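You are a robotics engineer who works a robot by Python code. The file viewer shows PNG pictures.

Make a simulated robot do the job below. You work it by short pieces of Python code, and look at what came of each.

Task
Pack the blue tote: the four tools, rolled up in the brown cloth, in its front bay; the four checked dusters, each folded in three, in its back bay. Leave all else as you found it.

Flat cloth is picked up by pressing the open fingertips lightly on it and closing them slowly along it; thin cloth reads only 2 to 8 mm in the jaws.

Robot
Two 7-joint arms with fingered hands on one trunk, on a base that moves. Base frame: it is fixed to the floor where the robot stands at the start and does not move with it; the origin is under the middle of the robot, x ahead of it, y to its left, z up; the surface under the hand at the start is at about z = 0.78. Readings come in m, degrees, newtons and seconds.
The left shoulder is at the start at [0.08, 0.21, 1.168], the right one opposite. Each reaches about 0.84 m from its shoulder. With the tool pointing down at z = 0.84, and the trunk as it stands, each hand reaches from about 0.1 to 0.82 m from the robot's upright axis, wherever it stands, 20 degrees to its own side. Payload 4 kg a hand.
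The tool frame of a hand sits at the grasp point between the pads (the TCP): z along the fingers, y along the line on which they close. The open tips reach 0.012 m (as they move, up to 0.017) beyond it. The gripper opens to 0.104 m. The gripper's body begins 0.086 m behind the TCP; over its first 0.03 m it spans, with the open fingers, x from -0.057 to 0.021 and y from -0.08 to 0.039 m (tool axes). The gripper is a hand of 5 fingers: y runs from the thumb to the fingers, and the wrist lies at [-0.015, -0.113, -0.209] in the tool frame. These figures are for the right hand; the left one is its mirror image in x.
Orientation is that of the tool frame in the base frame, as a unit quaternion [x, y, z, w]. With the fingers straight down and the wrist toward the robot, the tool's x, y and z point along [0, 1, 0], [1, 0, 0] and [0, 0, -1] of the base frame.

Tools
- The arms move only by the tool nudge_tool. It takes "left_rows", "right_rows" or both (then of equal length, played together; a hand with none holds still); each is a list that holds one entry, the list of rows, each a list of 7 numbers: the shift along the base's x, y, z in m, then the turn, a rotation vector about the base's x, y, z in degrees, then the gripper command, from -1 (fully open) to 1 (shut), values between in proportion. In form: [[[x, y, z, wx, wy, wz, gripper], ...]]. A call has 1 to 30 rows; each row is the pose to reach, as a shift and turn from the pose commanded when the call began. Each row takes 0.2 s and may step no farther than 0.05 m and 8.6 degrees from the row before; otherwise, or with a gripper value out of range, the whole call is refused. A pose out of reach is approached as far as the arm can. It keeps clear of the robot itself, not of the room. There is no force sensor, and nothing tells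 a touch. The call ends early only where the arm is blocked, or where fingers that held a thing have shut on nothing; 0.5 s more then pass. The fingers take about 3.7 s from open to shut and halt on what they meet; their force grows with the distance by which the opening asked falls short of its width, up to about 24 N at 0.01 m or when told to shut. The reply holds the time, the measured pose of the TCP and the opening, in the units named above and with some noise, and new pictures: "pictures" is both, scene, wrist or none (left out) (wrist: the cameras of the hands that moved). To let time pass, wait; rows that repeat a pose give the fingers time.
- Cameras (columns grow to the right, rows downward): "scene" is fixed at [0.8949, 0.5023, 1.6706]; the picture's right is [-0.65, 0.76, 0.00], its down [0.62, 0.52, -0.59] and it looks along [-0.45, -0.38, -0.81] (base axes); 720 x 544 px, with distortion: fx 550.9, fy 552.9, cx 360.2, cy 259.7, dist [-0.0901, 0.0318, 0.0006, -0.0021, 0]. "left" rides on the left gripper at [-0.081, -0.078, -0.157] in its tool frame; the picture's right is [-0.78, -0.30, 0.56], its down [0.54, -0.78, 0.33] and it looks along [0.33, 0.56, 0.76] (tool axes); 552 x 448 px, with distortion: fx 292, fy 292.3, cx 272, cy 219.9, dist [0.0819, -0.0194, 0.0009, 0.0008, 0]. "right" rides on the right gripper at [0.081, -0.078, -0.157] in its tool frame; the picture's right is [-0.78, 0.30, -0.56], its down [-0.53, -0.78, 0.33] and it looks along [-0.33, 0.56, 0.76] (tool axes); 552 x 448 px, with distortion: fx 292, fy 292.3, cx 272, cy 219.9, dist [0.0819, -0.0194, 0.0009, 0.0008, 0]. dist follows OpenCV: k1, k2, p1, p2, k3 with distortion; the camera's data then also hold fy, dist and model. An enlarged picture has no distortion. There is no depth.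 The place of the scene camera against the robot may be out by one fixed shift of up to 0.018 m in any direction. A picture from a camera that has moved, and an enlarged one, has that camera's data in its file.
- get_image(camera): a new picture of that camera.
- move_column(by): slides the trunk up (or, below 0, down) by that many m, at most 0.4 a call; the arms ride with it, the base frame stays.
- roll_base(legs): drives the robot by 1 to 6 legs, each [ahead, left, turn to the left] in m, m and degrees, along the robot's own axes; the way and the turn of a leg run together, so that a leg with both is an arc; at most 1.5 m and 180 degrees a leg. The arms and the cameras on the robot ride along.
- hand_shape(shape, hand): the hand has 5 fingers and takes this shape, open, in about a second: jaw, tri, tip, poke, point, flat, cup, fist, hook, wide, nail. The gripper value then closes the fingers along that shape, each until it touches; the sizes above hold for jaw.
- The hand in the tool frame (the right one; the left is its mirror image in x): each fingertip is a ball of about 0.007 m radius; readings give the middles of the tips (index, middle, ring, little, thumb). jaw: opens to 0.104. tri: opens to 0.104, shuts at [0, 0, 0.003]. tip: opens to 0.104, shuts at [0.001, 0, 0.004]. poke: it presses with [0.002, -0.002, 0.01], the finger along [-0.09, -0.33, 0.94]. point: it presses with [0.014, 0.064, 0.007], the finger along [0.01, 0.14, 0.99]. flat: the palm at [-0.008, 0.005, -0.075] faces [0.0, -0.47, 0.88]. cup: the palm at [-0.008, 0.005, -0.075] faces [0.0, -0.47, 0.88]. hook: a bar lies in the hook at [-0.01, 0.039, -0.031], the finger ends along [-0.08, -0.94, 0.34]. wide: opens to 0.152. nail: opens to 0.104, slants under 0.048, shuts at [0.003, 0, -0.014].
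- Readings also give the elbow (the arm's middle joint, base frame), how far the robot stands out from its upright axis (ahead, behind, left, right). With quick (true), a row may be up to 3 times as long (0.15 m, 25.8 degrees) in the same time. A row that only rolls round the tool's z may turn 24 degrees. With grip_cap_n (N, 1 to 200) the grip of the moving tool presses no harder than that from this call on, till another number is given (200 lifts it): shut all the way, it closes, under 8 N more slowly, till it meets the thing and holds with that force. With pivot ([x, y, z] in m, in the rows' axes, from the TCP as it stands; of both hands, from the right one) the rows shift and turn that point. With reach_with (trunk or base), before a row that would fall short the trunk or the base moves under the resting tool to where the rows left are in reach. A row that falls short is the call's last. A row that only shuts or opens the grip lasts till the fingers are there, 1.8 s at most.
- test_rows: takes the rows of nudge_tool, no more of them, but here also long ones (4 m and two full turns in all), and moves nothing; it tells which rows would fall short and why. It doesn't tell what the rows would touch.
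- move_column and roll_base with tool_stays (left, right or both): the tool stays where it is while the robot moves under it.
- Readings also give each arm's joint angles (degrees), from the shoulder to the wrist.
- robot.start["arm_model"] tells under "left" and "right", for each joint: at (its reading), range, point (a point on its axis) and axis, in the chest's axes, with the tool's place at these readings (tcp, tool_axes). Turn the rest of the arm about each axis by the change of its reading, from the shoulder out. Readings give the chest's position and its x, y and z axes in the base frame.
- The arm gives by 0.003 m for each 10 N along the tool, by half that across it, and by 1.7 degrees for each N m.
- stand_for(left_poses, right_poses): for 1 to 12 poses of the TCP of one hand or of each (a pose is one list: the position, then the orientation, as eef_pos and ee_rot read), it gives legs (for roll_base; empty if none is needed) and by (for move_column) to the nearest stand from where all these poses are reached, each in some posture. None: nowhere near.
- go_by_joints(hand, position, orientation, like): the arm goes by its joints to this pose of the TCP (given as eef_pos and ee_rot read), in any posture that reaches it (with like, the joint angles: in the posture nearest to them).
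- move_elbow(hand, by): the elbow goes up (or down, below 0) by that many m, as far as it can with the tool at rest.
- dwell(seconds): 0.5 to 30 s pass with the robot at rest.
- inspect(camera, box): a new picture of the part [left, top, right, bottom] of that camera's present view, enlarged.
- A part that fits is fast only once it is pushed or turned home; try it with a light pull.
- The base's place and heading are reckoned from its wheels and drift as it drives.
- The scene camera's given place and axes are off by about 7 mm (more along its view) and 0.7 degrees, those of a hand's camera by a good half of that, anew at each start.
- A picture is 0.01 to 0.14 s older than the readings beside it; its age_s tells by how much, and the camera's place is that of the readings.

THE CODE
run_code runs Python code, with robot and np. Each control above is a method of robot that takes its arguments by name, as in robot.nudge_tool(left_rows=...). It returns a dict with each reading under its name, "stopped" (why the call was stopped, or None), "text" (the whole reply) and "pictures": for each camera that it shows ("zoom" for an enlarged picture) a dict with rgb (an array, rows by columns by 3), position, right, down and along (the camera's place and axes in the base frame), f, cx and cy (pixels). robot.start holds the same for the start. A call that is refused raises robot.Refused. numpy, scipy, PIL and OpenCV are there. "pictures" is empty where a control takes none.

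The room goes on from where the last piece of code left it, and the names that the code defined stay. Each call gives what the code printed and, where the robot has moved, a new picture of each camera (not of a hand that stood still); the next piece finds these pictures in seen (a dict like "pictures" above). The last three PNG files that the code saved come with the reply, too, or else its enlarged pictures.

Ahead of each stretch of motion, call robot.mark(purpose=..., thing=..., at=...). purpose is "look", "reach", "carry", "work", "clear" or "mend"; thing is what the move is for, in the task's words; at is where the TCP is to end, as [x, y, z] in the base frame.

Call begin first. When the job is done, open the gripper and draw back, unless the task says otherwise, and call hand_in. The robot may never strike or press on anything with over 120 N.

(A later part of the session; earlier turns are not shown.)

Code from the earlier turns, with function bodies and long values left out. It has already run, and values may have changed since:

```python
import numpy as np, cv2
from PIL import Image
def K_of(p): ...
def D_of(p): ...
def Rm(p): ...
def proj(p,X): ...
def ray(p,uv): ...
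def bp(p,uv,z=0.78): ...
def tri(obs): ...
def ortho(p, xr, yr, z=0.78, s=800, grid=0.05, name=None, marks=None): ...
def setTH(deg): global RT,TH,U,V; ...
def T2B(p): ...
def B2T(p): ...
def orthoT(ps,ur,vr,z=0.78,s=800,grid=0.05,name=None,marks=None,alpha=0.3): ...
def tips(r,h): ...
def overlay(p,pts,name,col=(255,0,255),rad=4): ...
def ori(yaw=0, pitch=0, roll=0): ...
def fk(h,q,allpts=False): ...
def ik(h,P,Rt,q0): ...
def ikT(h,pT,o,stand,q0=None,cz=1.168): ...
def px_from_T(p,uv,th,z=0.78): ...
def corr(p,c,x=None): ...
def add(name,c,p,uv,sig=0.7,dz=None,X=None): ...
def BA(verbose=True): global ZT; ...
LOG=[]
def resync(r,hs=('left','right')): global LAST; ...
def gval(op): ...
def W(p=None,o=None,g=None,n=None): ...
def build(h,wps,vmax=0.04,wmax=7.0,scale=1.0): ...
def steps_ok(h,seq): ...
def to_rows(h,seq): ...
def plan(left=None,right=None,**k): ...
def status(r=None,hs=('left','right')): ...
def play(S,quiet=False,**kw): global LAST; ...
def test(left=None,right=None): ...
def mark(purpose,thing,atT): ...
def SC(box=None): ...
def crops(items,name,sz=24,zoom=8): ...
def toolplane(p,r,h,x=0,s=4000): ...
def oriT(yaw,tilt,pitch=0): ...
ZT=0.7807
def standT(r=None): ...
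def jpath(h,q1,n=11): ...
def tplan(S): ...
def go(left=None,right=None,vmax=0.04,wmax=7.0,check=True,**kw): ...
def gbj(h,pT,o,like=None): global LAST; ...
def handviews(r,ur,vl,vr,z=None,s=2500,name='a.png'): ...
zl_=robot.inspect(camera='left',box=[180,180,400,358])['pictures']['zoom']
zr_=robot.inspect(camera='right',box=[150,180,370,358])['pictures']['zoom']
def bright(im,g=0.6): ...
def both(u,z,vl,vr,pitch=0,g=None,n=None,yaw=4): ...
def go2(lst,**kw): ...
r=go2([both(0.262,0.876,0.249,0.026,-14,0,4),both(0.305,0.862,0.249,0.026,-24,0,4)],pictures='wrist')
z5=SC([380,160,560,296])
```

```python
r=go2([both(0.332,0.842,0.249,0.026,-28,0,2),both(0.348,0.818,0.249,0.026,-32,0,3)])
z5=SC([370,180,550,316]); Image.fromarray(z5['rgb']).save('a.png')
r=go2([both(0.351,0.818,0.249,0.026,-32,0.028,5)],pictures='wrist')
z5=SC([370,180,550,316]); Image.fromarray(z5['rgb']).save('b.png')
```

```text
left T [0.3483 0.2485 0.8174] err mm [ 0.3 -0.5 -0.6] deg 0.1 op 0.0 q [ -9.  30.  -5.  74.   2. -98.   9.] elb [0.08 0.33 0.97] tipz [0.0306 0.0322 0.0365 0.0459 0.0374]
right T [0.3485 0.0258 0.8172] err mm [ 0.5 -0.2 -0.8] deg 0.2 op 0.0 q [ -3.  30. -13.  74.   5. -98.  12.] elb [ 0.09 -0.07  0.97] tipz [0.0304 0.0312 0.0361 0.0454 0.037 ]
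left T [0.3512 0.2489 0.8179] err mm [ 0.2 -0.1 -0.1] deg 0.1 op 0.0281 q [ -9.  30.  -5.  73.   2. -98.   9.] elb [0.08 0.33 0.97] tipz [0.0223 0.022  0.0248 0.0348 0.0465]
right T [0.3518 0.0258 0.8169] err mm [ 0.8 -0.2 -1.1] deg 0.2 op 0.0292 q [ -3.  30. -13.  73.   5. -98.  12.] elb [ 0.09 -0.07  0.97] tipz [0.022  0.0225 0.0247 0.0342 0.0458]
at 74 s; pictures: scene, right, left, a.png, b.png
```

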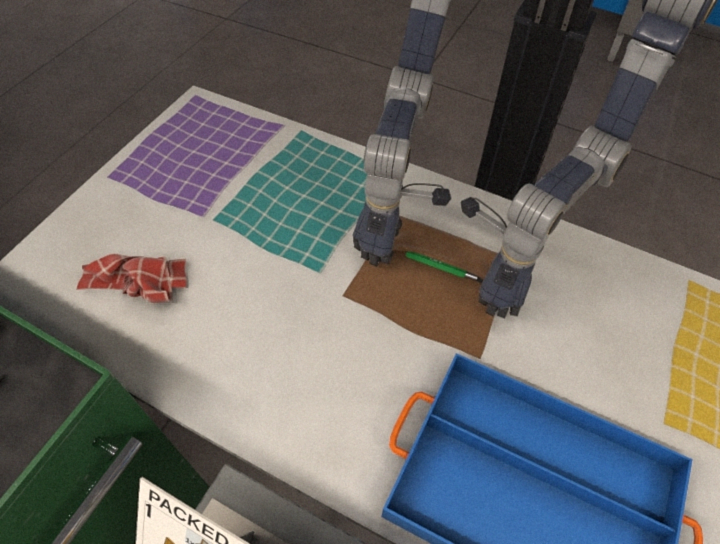

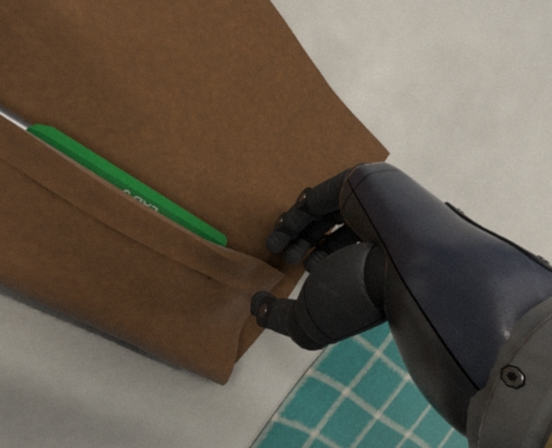

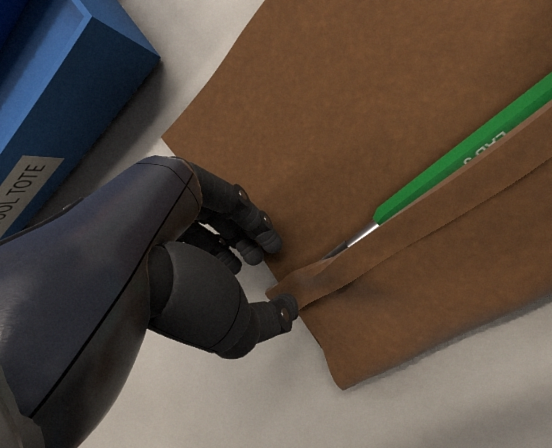

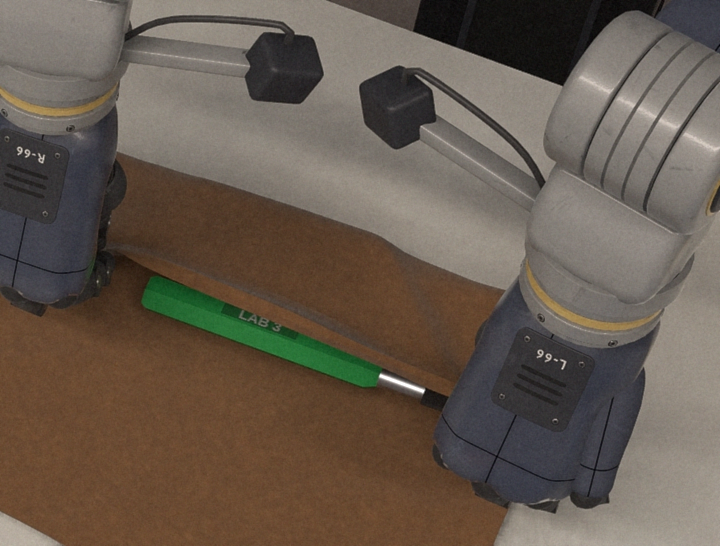

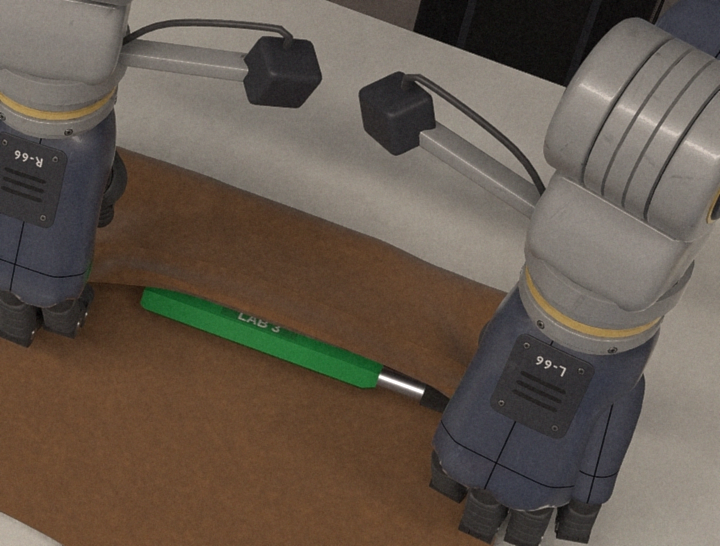

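```python
mark('reach','the bundle of tools in the brown cloth, to roll it',(0.30,0.135,0.793))
Lw=[W((0.348,0.255,0.845),ori(-4,-24),0.04,3),W((0.30,0.42,0.88),ori(-4,0),0.05,9)]
Rw=[W((0.348,0.026,0.845),ori(4,-24),0.045,3),W((0.30,0.07,0.865),ori(0,-15),0.075,5),W((0.265,0.135,0.862),ori(0,-15),0.104,6)]
r=go(left=Lw,right=Rw,pictures='wrist')
z5=SC([370,180,550,316]); Image.fromarray(z5['rgb']).save('b.png')
pl=corr(r['pictures']['left'],'left'); pr=corr(r['pictures']['right'],'right')
Image.fromarray(np.hstack([orthoT([p],(0.2,0.52),(-0.04,0.32),z=ZT+0.026,s=1500,grid=0.02) for p in (z5,pr)])).save('a.png')
```

```text
left T [0.3003 0.4208 0.8798] err mm [ 0.3  0.8 -0.2] deg 0.2 op 0.0492 q [ 13.   2.   9. 114.  15. -83. -24.] elb [-0.05  0.34  0.94] tipz [0.0946 0.0953 0.0978 0.1104 0.0962]
right T [0.2658 0.1355 0.8615] err mm [ 0.8  0.5 -0.5] deg 0.1 op 0.0977 q [-18.  16. -22. 101.  -8. -99.  38.] elb [ 0.02 -0.06  0.94] tipz [0.0617 0.0618 0.0656 0.0829 0.0938]
at 78 s; pictures: scene, right, left, b.png, a.png
```

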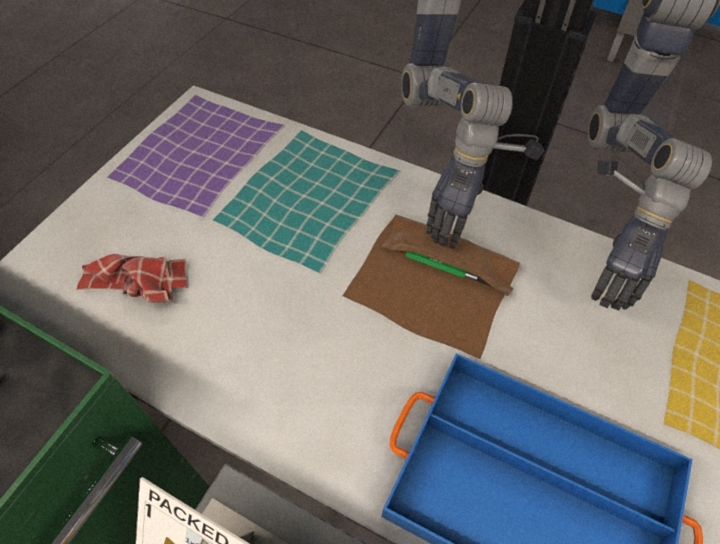

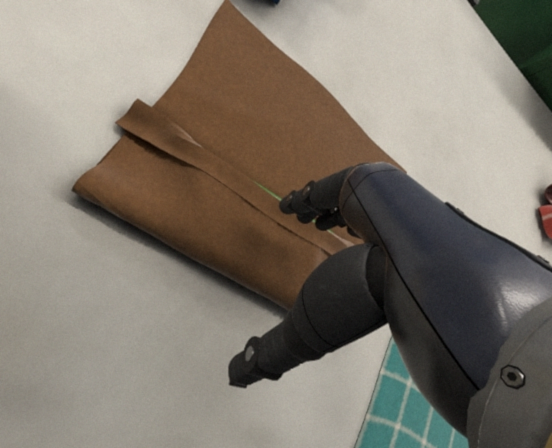

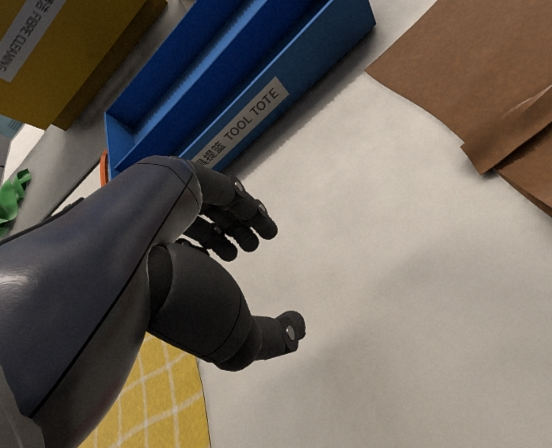

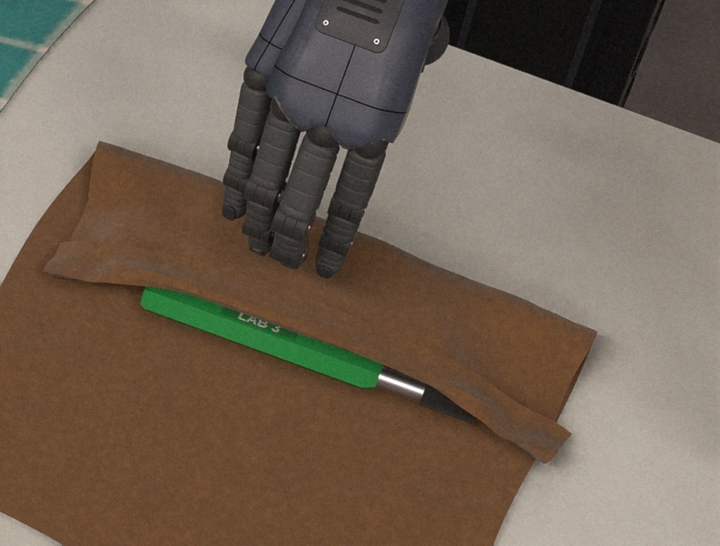

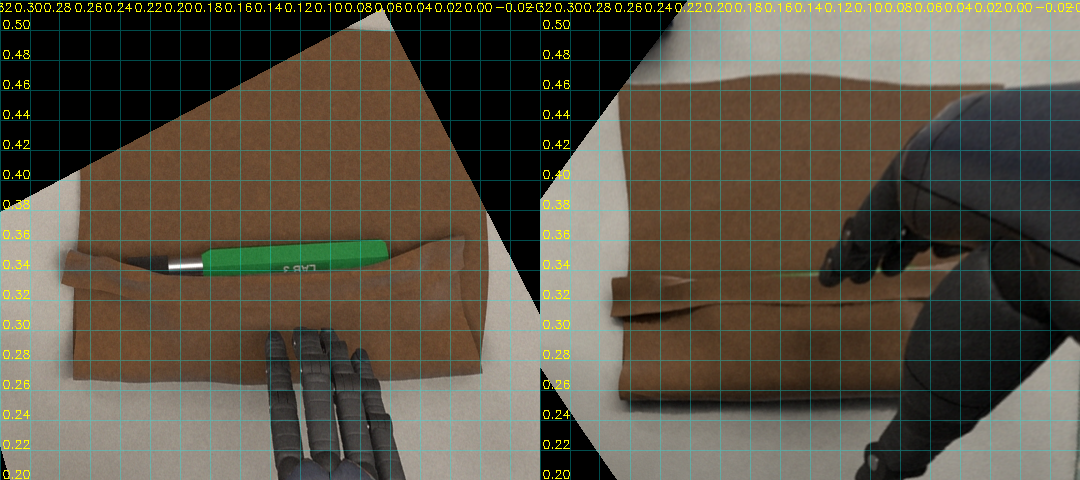

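```python
mark('work','the brown cloth: tuck the flap round the tools',(0.283,0.135,0.795))
v=0.137
Rw=[W((0.2626,v,ZT+0.0495),ori(0,-10),0.104,4),W((0.2816,v,ZT+0.0395),ori(0,-5),None,3),W((0.297,v,ZT+0.028),ori(0,-2),None,2),W((0.303,v,ZT+0.015),ori(0,1),None,3)]
r=go(right=Rw,pictures='wrist')
z5=SC([370,190,550,326]); Image.fromarray(z5['rgb']).save('b.png')
```

```text
right T [0.3039 0.1375 0.7951] err mm [ 0.9  0.5 -0.6] deg 0.1 op 0.0977 q [-17.   6. -24.  93. -24. -71.  45.] elb [-0.03 -0.08  0.94] tipz [0.0105 0.0114 0.0157 0.0343 0.0111]
at 82 s; pictures: scene, right, b.png
```

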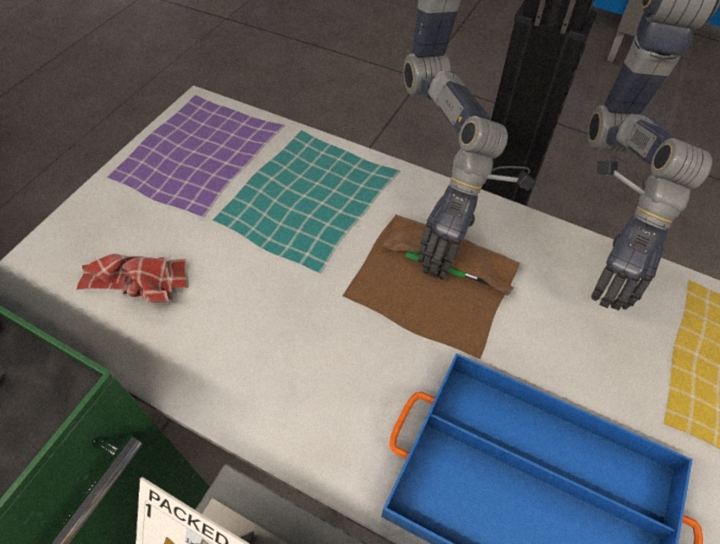

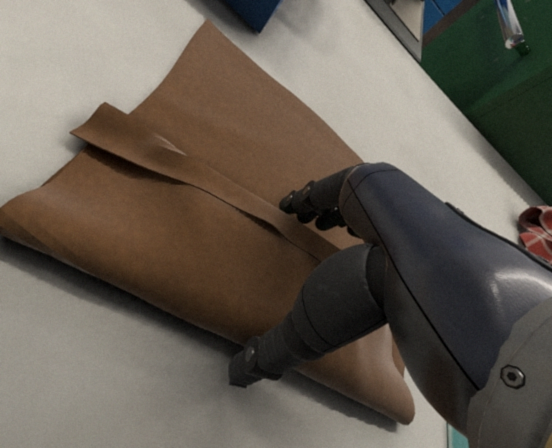

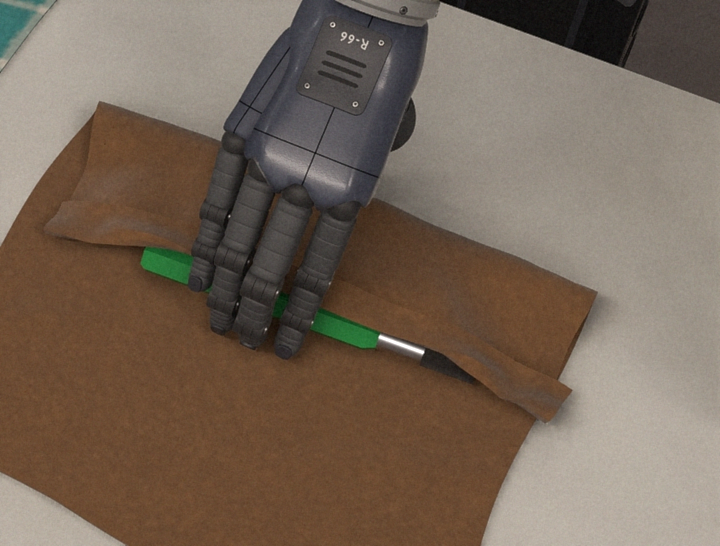

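```python
r=go(right=[W((0.300,v,ZT+0.0145),ori(0,1),0.09,3),W((0.288,v,ZT+0.0145),ori(0,1),0.052,8)],grip_cap_n=12,pictures='wrist')
print(r['right_fingertips'])
z5=SC([370,190,550,326]); Image.fromarray(z5['rgb']).save('b.png')
Image.fromarray(robot.inspect(camera='left',box=[372,40,552,240])['pictures']['zoom']['rgb']).save('a.png')
```

```text
right T [0.2889 0.1372 0.7946] err mm [ 0.9  0.2 -0.6] deg 0.1 op 0.0422 q [-18.   4. -25.  95. -25. -71.  46.] elb [-0.04 -0.08  0.94] tipz [0.0102 0.0104 0.0149 0.0262 0.0117]
[[0.006, 0.0275, 0.0042], [-0.0114, 0.0303, 0.004], [-0.0267, 0.0409, -0.0003], [-0.0419, 0.0289, -0.0117], [0.0012, -0.0218, 0.0018]]
at 88 s; pictures: scene, right, b.png, a.png
```

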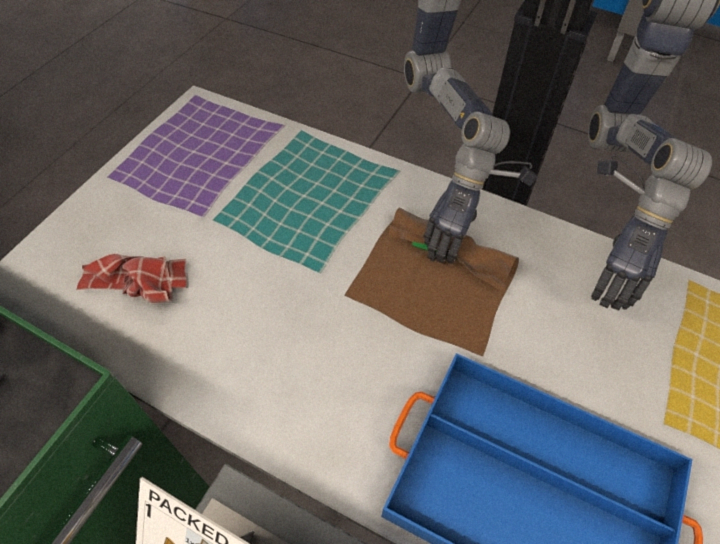

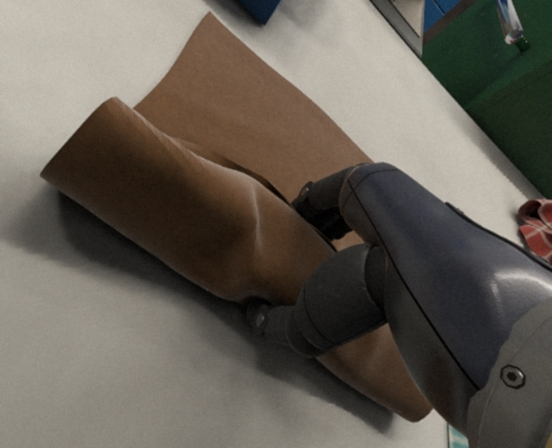

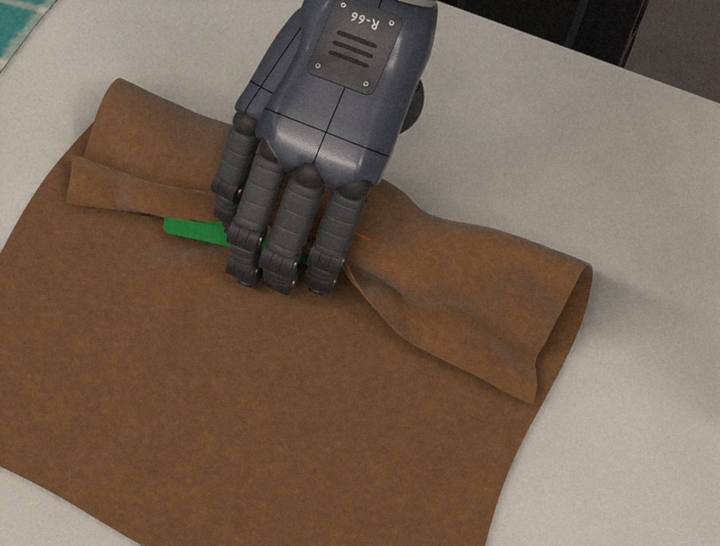

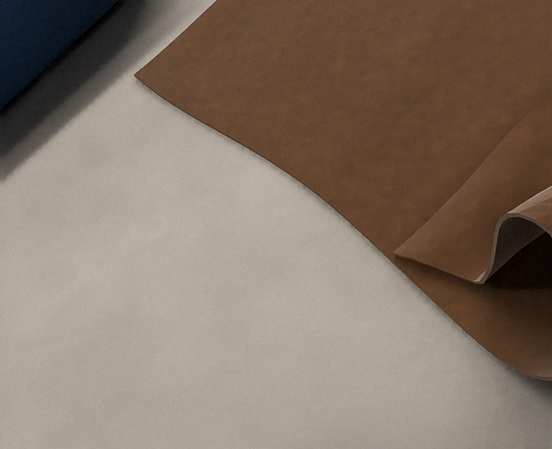

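```python
def tcp_for(ptT,o,local): return np.array(ptT)-B2T(o.apply(local))
mark('work','the brown cloth: roll it round the tools',(0.30,0.137,0.815))
loc=[0,0.030,0.004]
Rw=[W(tcp_for((0.319+0.002*k,v,ZT+0.0108+0.0009*k),ori(0,-10.5*k),loc),ori(0,-10.5*k),0.03,2) for k in (1,2,3,4)]
Lw=[W((0.36,0.41,0.875),ori(-48,18),0.03,8),W((0.43,0.40,0.86),ori(-92,38),0.02,8)]
r=go(left=Lw,right=Rw,pictures='wrist'); print(r['right_fingertips'])
def endview(name='a.png',c=(0.33,0.24,0.80),w=200):
    p=corr(robot.get_image(camera='left')['pictures']['left'],'left'); x,y=proj(p,T2B(c))[0]
    x=np.clip(x,w/2,552-w/2); y=np.clip(y,w*0.406,448-w*0.406)
    z=robot.inspect(camera='left',box=[int(x-w/2),int(y-w*0.405),int(x+w/2),int(y+w*0.405)])['pictures']['zoom']
    Image.fromarray(bright(z['rgb'],0.65)).save(name); return corr(z,'left')
endview()
z5=SC([370,190,550,326]); Image.fromarray(z5['rgb']).save('b.png')
```

```text
left hand would fall short: row 15, 16 (row 15: joint 4 at its end (1 is at the shoulder); short by 0.006 m and 4.0 degrees; the last pose is in reach with the trunk moved by -0.1 m; with reach_with the robot looks for a place from which the rows are in reach)
Traceback (most recent call last):
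  File "code46", line 7, in <module>
    r=go(left=Lw,right=Rw,pictures='wrist'); print(r['right_fingertips'])
  File "code35", line 18, in go
    if check and not tplan(S): raise RuntimeError('plan not in reach')
                               ^^^^^^^^^^^^^^^^^^^^^^^^^^^^^^^^^^^^^^^
RuntimeError: plan not in reach
at 89 s; pictures: scene
```

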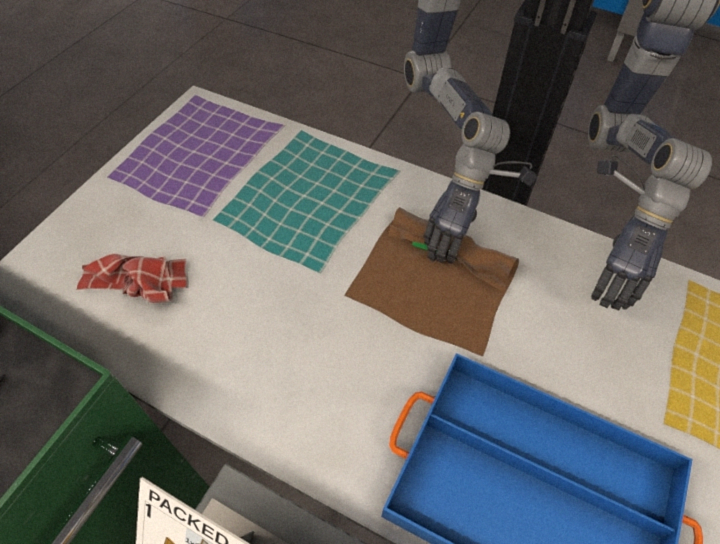

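```python
Lw=[W((0.36,0.38,0.87),ori(-40,18),0.03,8),W((0.44,0.35,0.85),ori(-76,38),0.02,8)]
r=go(left=Lw,right=Rw,pictures='wrist'); print(r['right_fingertips'])
def endview(name='a.png',c=(0.33,0.24,0.80),w=200):
    p=corr(robot.get_image(camera='left')['pictures']['left'],'left'); x,y=proj(p,T2B(c))[0]
    x=np.clip(x,w/2,552-w/2); y=np.clip(y,w*0.406,448-w*0.406)
    z=robot.inspect(camera='left',box=[int(x-w/2),int(y-w*0.405),int(x+w/2),int(y+w*0.405)])['pictures']['zoom']
    Image.fromarray(bright(z['rgb'],0.65)).save(name); return corr(z,'left')
endview()
z5=SC([370,190,550,326]); Image.fromarray(z5['rgb']).save('b.png')
```

```text
left T [0.4395 0.3502 0.8502] err mm [-0.5  0.2  0.2] deg 0.3 op 0.02 q [  23.   47.   10.   26.   64.  -98. -110.] elb [0.14 0.43 1.02] tipz [0.0768 0.0771 0.0797 0.0911 0.0559]
right T [0.308  0.138  0.8178] err mm [ 0.7  1.  -0.3] deg 0.1 op 0.0329 q [ -17.   36.  -14.   64.   11. -103.   31.] elb [ 0.11 -0.03  0.98] tipz [0.0194 0.0213 0.0213 0.0301 0.0492]
[[0.0064, 0.0229, 0.0032], [-0.0116, 0.021, 0.0023], [-0.0277, 0.0232, 0.0004], [-0.0431, 0.0246, -0.0128], [0.0003, -0.0203, 0.002]]
at 97 s; pictures: scene, right, left, a.png, b.png
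```

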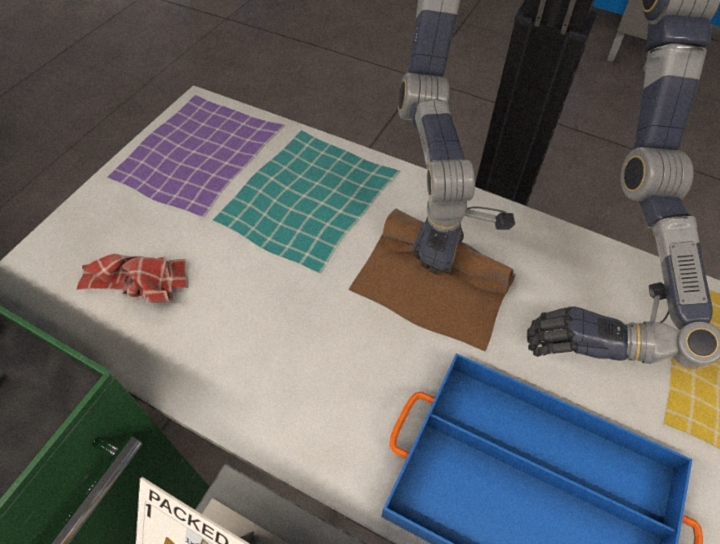

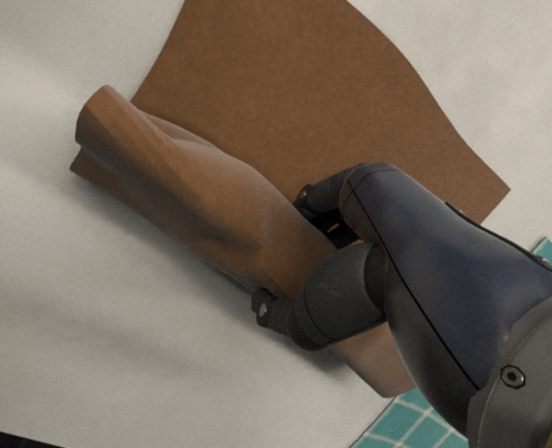

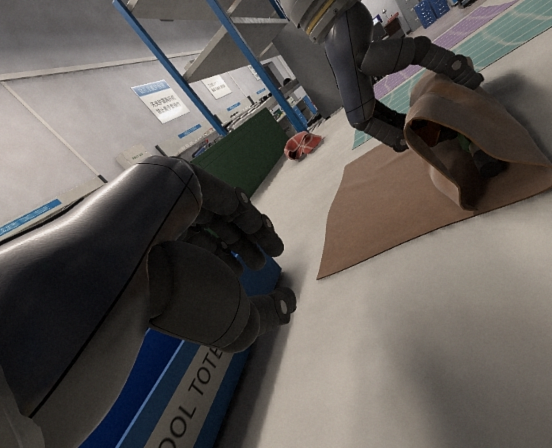

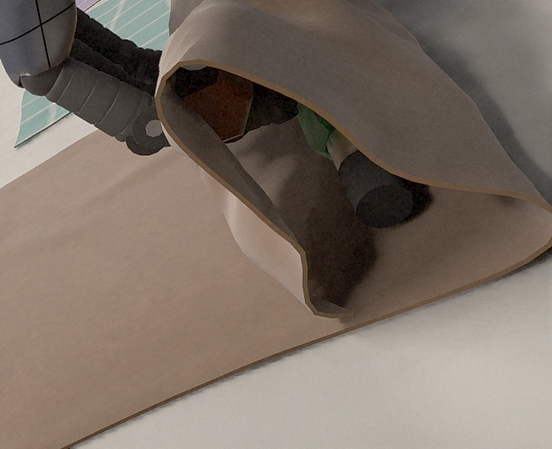

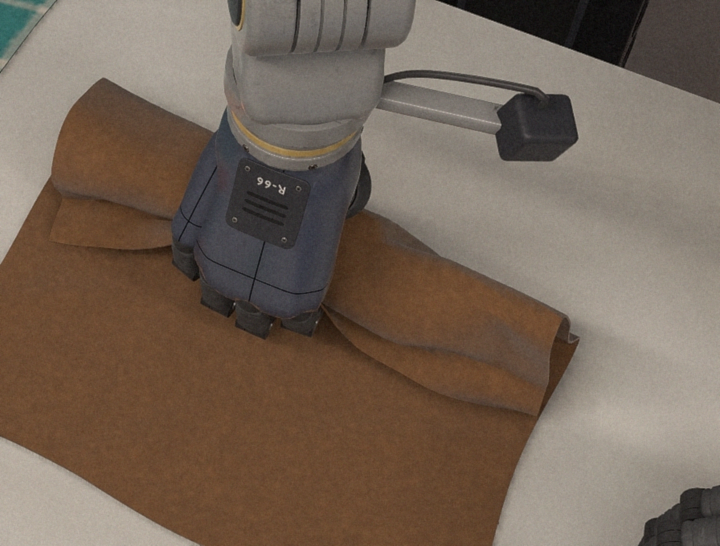

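```python
def upright(cam,cT,fov=40,size=(900,560),gam=0.55,name=None,marks=None):
    p0=corr(robot.get_image(camera=cam)['pictures'][cam],cam)
    c=T2B(cT); o=np.array(p0['position']); a=(c-o)/np.linalg.norm(c-o); rt=np.cross(a,[0,0,1.]); rt/=np.linalg.norm(rt); dn=np.cross(a,rt)
    Wd,H=size; f=Wd/2/np.tan(np.radians(fov/2)); xs,ys=np.meshgrid((np.arange(Wd)-Wd/2)/f,(np.arange(H)-H/2)/f)
    X=o+(a+xs[...,None]*rt+ys[...,None]*dn).reshape(-1,3)
    uv=proj(p0,X); h,w=p0['rgb'].shape[:2]; ok=(uv[:,0]>0)&(uv[:,0]<w)&(uv[:,1]>0)&(uv[:,1]<h)
    lo=uv[ok].min(0); hi=uv[ok].max(0)
    z=corr(robot.inspect(camera=cam,box=[int(lo[0]),int(lo[1]),int(hi[0]),int(hi[1])])['pictures']['zoom'],cam)
    im=np.zeros((H,Wd,3),np.uint8)
    for p in (p0,z):
        uv=proj(p,X).astype(np.float32); A=uv[:,0].reshape(H,Wd); B=uv[:,1].reshape(H,Wd); h,w=p['rgb'].shape[:2]
        t=cv2.remap(np.ascontiguousarray(p['rgb']),A,B,cv2.INTER_CUBIC); m=(A>0)&(A<w-1)&(B>0)&(B<h-1); im[m]=t[m]
    im=bright(im,gam)
    vp=dict(position=o,right=rt,down=dn,along=a,f=f,cx=Wd/2,cy=H/2,rgb=im)
    if marks is not None:
        for u in proj(vp,T2B(marks)): cv2.circle(im,(int(u[0]),int(u[1])),3,(255,0,255),1)
    if name: Image.fromarray(im).save(name)
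    return vp
vp=upright('left',(0.31,0.2,0.805),fov=34,gam=0.45,name='a.png',marks=[[u,0.275,ZT] for u in np.arange(0.24,0.41,0.02)])
```

```text
at 97 s; pictures: a.png
```

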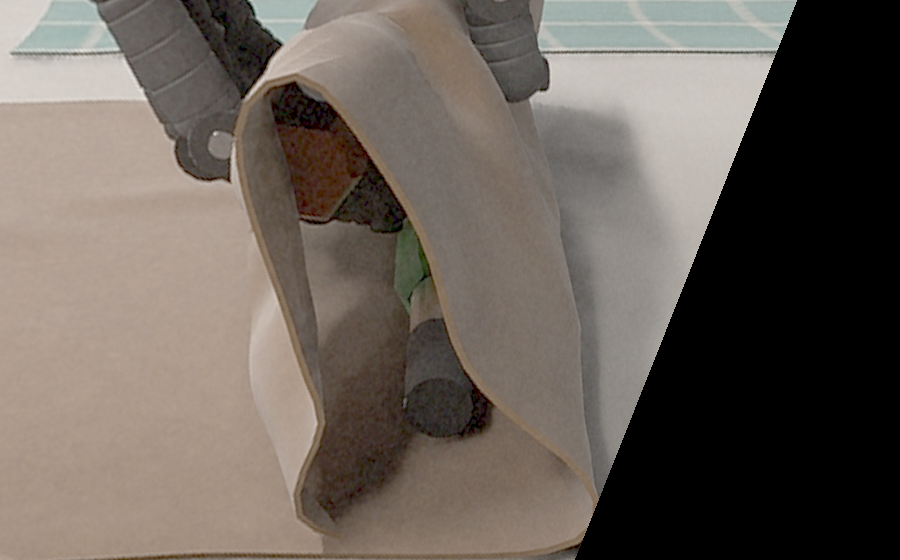

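```python
def fl(op): return [0,0.007+op/2,0.004]   # finger tip in the tool frame
def tl_(op): return [0,-0.0075-op/2,0.0025]
Rw=[W(tcp_for((0.326,v,ZT+0.0135),ori(0,-42),fl(0.034)),ori(0,-42),0.034,2),
    W(tcp_for((0.347,v,ZT+0.0135),ori(0,-38),fl(0.056)),ori(0,-38),0.056,4),
    W(tcp_for((0.368,v,ZT+0.02),ori(0,-30),fl(0.078)),ori(0,-30),0.078,4)]
r=go(right=Rw,pictures='wrist'); print(r['right_fingertips'])
vp=upright('left',(0.31,0.2,0.805),fov=34,gam=0.45,name='a.png')
z5=SC([370,190,550,326]); Image.fromarray(z5['rgb']).save('b.png')
```

```text
right T [0.331  0.1374 0.8265] err mm [ 0.8  0.4 -0.7] deg 0.3 op 0.0781 q [-16.  33. -17.  72.   6. -98.  32.] elb [ 0.1  -0.04  0.98] tipz [0.0192 0.0193 0.0229 0.0337 0.0667]
[[0.006, 0.046, 0.004], [-0.0107, 0.046, 0.0038], [-0.0275, 0.0458, -0.0002], [-0.0435, 0.0475, -0.0138], [-0.0001, -0.047, 0.0032]]
at 99 s; pictures: scene, right, a.png, b.png
```

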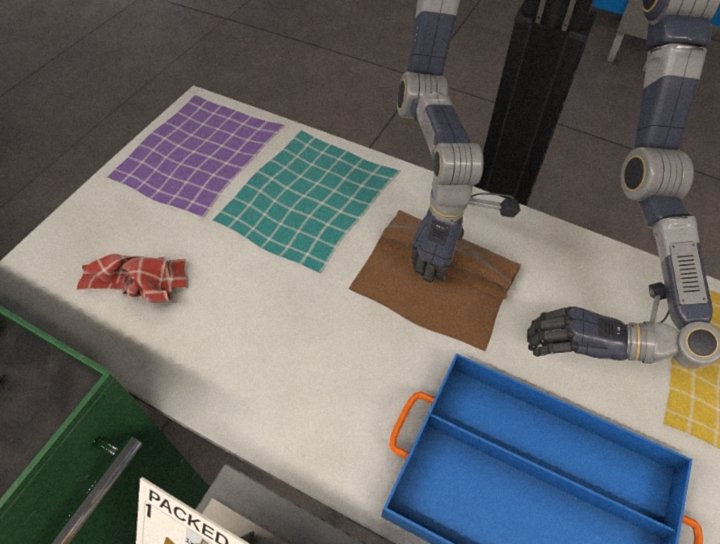

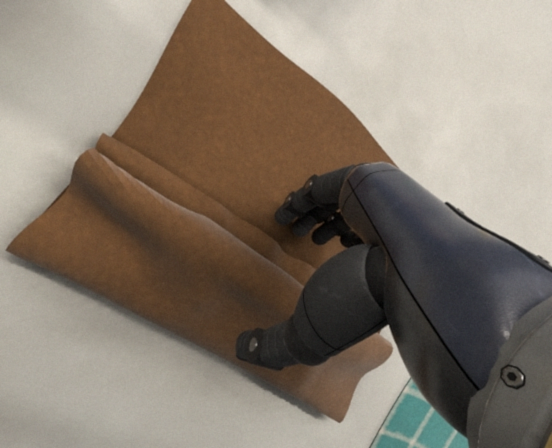

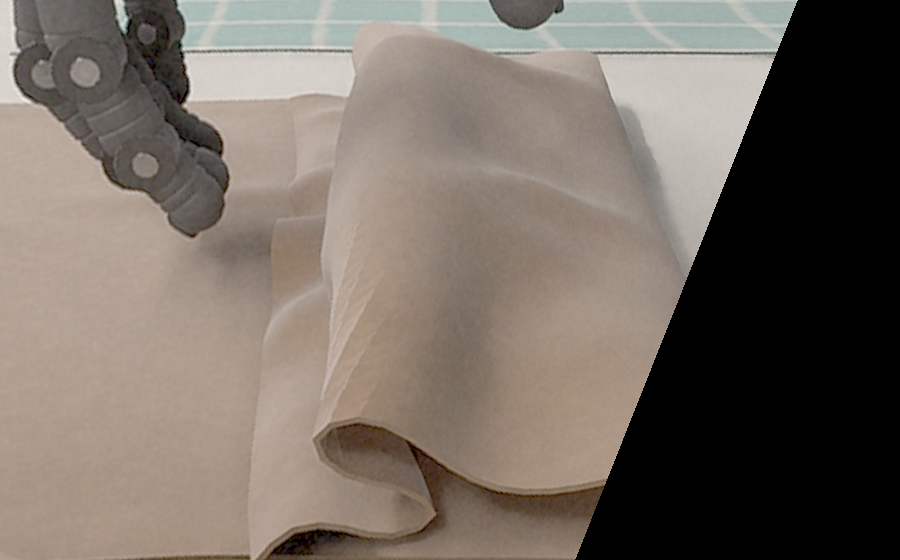

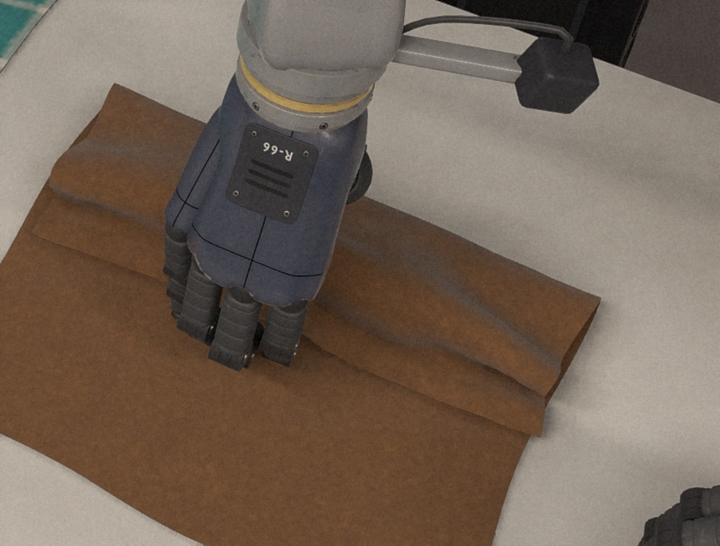

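```python
z5=SC([330,180,560,370]); pr=corr(seen['right'],'right')
Image.fromarray(np.hstack([orthoT([p],(0.2,0.56),(-0.04,0.32),z=ZT+0.002,s=1600,grid=0.02) for p in (z5,pr)])).save('a.png')
vp=upright('left',(0.31,0.2,0.80),fov=50,gam=0.45,name='b.png',marks=[[u,0.24,ZT] for u in np.arange(0.24,0.41,0.02)])
```

```text
at 99 s; pictures: a.png, b.png
```

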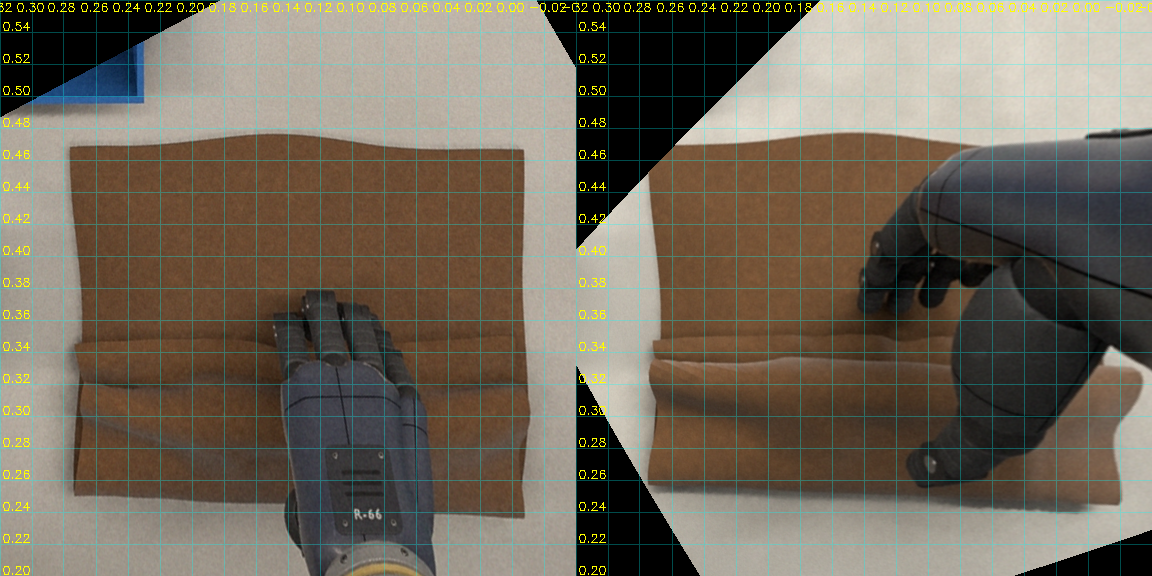

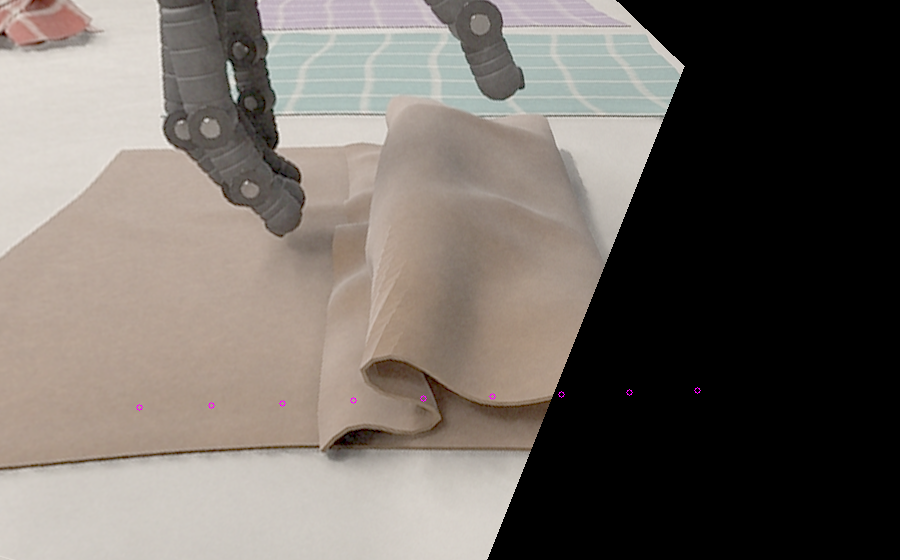

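```python
mark('reach',"the brown cloth's free end",(0.445,0.025,0.792))
Rw=[W((0.36,0.12,0.85),ori(0,-22),0.066,3),W((0.435,0.03,0.835),ori(4,-2),0.034,6),W((0.4445,0.024,0.812),ori(4,1.5),0.025,3)]
Lw=[W((0.44,0.30,0.86),ori(-40,18),0.025,6),W((0.4465,0.245,0.812),ori(-4,1.5),0.025,6)]
r=go(left=Lw,right=Rw)
handviews(r,(0.32,0.54),(0.12,0.32),(-0.04,0.16))
```

```text
left T [0.4465 0.2453 0.8114] err mm [ 0.   0.3 -0.6] deg 0.3 op 0.0252 q [-14.  21.   2.  78.  -6. -61.   8.] elb [0.04 0.33 0.95] tipz [0.0273 0.0281 0.0299 0.0432 0.0264]
right T [0.4452 0.024  0.8111] err mm [ 0.7 -0.  -0.9] deg 0.3 op 0.0255 q [  1.  21. -16.  79.  -2. -61.  12.] elb [ 0.04 -0.08  0.95] tipz [0.0272 0.0268 0.0314 0.0425 0.0272]
at 103 s; pictures: scene, right, left, a.png
```

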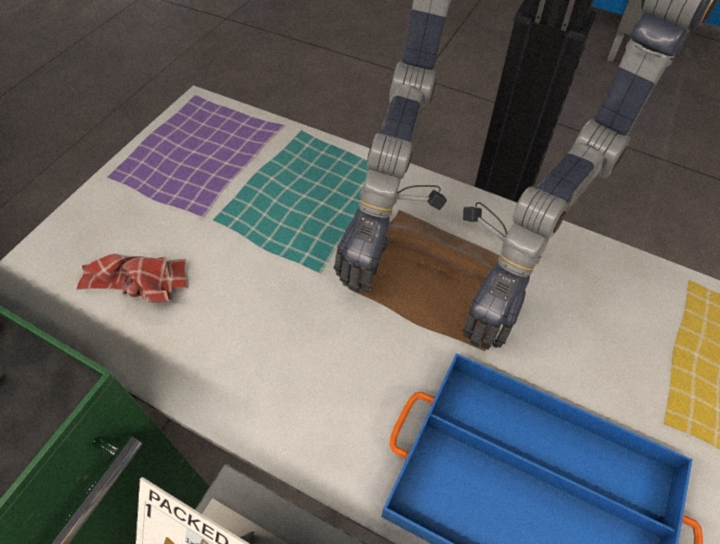

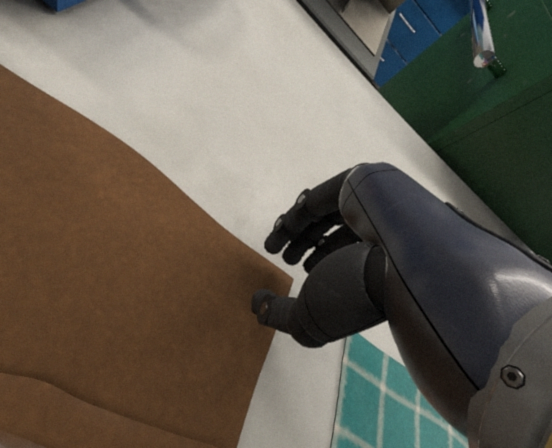

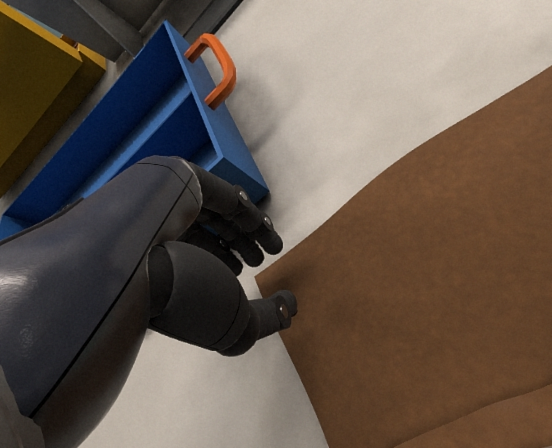

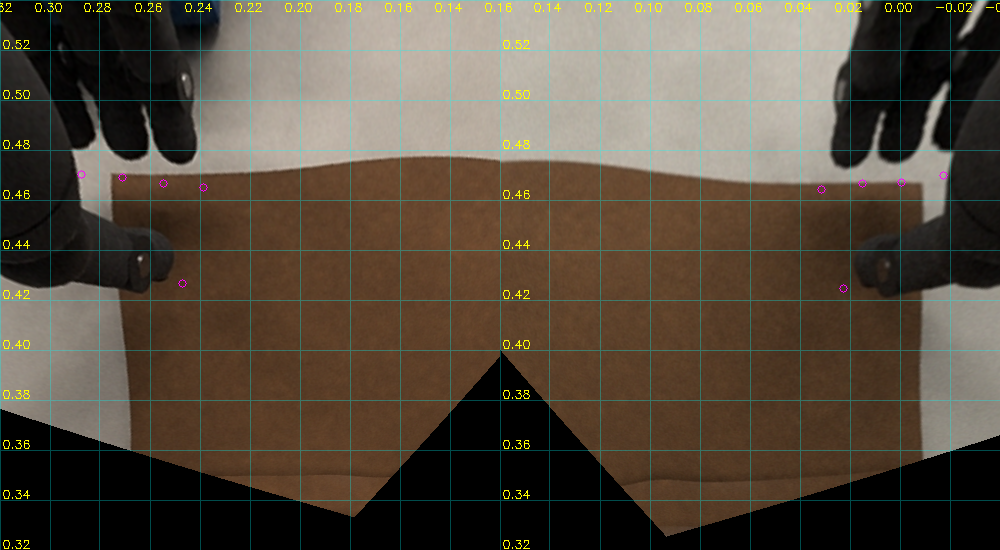

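```python
mark('work','the brown cloth: wind its free end round the roll',(0.25,0.025,0.815))
r=go(left=[W((0.446,0.245,0.7915),None,0.025,3),W(n=1),W((0.435,0.245,0.7915),None,0.0,6),W(n=2)],right=[W((0.4425,0.024,0.7915),None,0.025,3),W(n=1),W((0.4315,0.024,0.7915),None,0.0,6),W(n=2)],grip_cap_n=18)
r=go2([both(0.42,0.815,0.246,0.023,4,0,3),both(0.375,0.868,0.247,0.022,10,0,4),both(0.325,0.887,0.247,0.022,15,0,3)],pictures='wrist')
z5=SC([350,170,560,330]); Image.fromarray(z5['rgb']).save('b.png')
```

```text
left T [0.435  0.2446 0.7933] err mm [-0.  -0.4  1.8] deg 0.3 op 0.0 q [-14.  18.   2.  78.  -6. -58.   9.] elb [0.03 0.33 0.95] tipz [0.0076 0.0084 0.0126 0.0247 0.01  ]
right T [0.4325 0.0241 0.792 ] err mm [1.  0.1 0.5] deg 0.2 op 0.0044 q [  1.  18. -16.  79.  -3. -58.  13.] elb [ 0.03 -0.08  0.95] tipz [0.0082 0.0092 0.0111 0.024  0.0124]
STOP stopped in row 7 (right hand): the held thing left the tool; the commanded pose is now the measured one
time_s: 108.5
left_eef_pos: [0.3134, 0.3266, 0.8651]
left_ee_rot: [0.648, 0.757, 0.063, 0.053]
left_opening: 0.0
left_shape: jaw
left_fingertips: [[-0.0064, 0.0056, 0.0044], [0.0109, 0.0034, 0.0038], [0.0282, 0.0033, -0.0004], [0.0421, 0.0053, -0.0115], [-0.0005, -0.0043, 0.0028]]
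left_joint angles: [-16.2, 6.3, 1.0, 102.4, -9.1, -63.0, 11.6]
left_elbow: [-0.112, 0.328, 0.938]
right_eef_pos: [0.3645, 0.1068, 0.864]
right_ee_rot: [0.592, 0.802, 0.066, 0.049]
right_opening: 0.0
right_shape: jaw
right_fingertips: [[0.006, 0.0057, 0.004], [-0.0102, 0.0037, 0.0035], [-0.0271, 0.0046, 0.0002], [-0.0
left T [0.3788 0.2477 0.8651] err mm [ 53.8   0.7 -21.9] deg 5.6 op 0.0 q [-16.   6.   1. 102.  -9. -63.  12.] elb [-0.04  0.34  0.94] tipz [0.081  0.0812 0.0854 0.0967 0.0809]
right T [0.3792 0.0221 0.864 ] err mm [ 54.2   0.1 -23. ] deg 5.6 op 0.0 q [  1.   6. -16. 103.  -8. -63.  12.] elb [-0.03 -0.08  0.94] tipz [0.0803 0.0805 0.0839 0.0962 0.0803]
Traceback (most recent call last):
  File "code52", line 4, in <module>
    r=go2([both(0.42,0.815,0.246,0.023,4,0,3),both(0.375,0.868,0.247,0.022,10,0,4),both(0.325,0.887,0.247,0.022,15,0,3)],pictures='wrist')
  File "code40", line 5, in go2
    return go(left=[a for a,b in lst],right=[b for a,b in lst],**kw)
  File "code35", line 19, in go
    return play(S,**kw)
  File "code8", line 57, in play
    print('STOP',r['stopped']); print(r['text'][:600]); status(r,S.keys()); resync(r,list(S.keys())); raise RuntimeError('stopped')
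                                                                                                      ^^^^^^^^^^^^^^^^^^^^^^^^^^^^^
RuntimeError: stopped
at 109 s; pictures: scene, right, left
```

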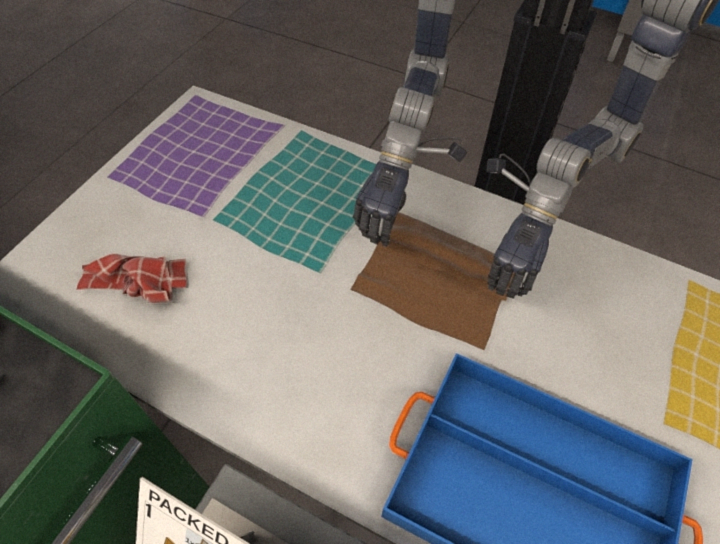

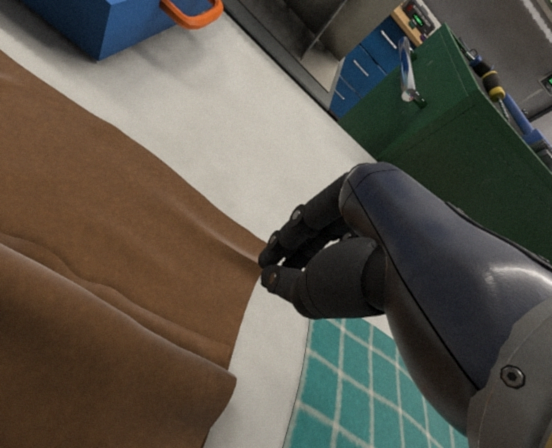

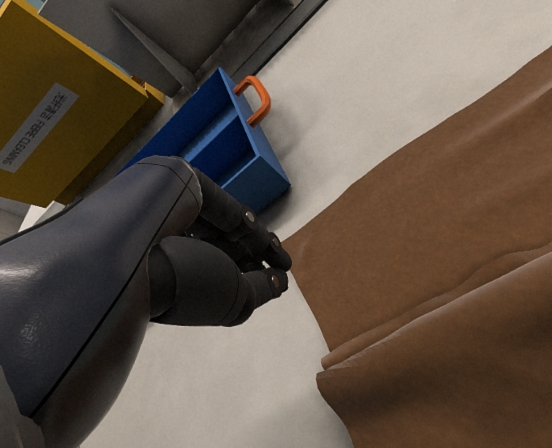

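```python
for l in LOG[-2:]: print(l['left_fingertips'],l['right_fingertips'])
mark('mend',"the brown cloth's free end, missed by the first pinch",(0.44,0.025,0.791))
r=go2([both(0.425,0.835,0.245,0.024,5,0.024,5),both(0.438,0.812,0.245,0.024,2.5,0.036,4)])
print(r['left_fingertips'],r['right_fingertips'])
handviews(r,(0.32,0.54),(0.12,0.32),(-0.04,0.16))
```

```text
[[-0.0036, 0.0083, 0.0052], [0.0101, 0.0012, 0.0042], [0.0281, 0.0003, 0.0], [0.0417, 0.0011, -0.0122], [0.0013, 0.0009, 0.0026]] [[0.0064, 0.0082, 0.0033], [-0.01, 0.0059, 0.0022], [-0.0271, 0.0046, 0.0002], [-0.043, 0.0059, -0.0127], [0.0003, 0.0019, -0.001]]
[[-0.0064, 0.0056, 0.0044], [0.0109, 0.0034, 0.0038], [0.0282, 0.0033, -0.0004], [0.0421, 0.0053, -0.0115], [-0.0005, -0.0043, 0.0028]] [[0.006, 0.0057, 0.004], [-0.0102, 0.0037, 0.0035], [-0.0271, 0.0046, 0.0002], [-0.0417, 0.0054, -0.0122], [-0.0004, -0.0037, 0.0024]]
left T [0.439  0.2449 0.8114] err mm [ 1.  -0.1 -0.6] deg 0.4 op 0.0366 q [-14.  19.   2.  80.  -7. -60.  10.] elb [0.03 0.33 0.95] tipz [0.0271 0.0284 0.0319 0.0444 0.0264]
right T [0.4383 0.024  0.8112] err mm [ 0.3  0.  -0.8] deg 0.4 op 0.0333 q [  0.  19. -15.  81.  -3. -61.  12.] elb [ 0.03 -0.08  0.95] tipz [0.0282 0.0276 0.0317 0.0434 0.0267]
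[[-0.0055, 0.0242, 0.0046], [0.0113, 0.025, 0.0034], [0.0272, 0.0248, -0.0001], [0.0432, 0.0275, -0.0124], [-0.0004, -0.0256, 0.0032]] [[0.0059, 0.0247, 0.0032], [-0.0109, 0.0253, 0.0038], [-0.0281, 0.0247, -0.0003], [-0.0432, 0.0269, -0.0119], [0.0001, -0.0244, 0.0029]]
at 112 s; pictures: scene, right, left, a.png
```

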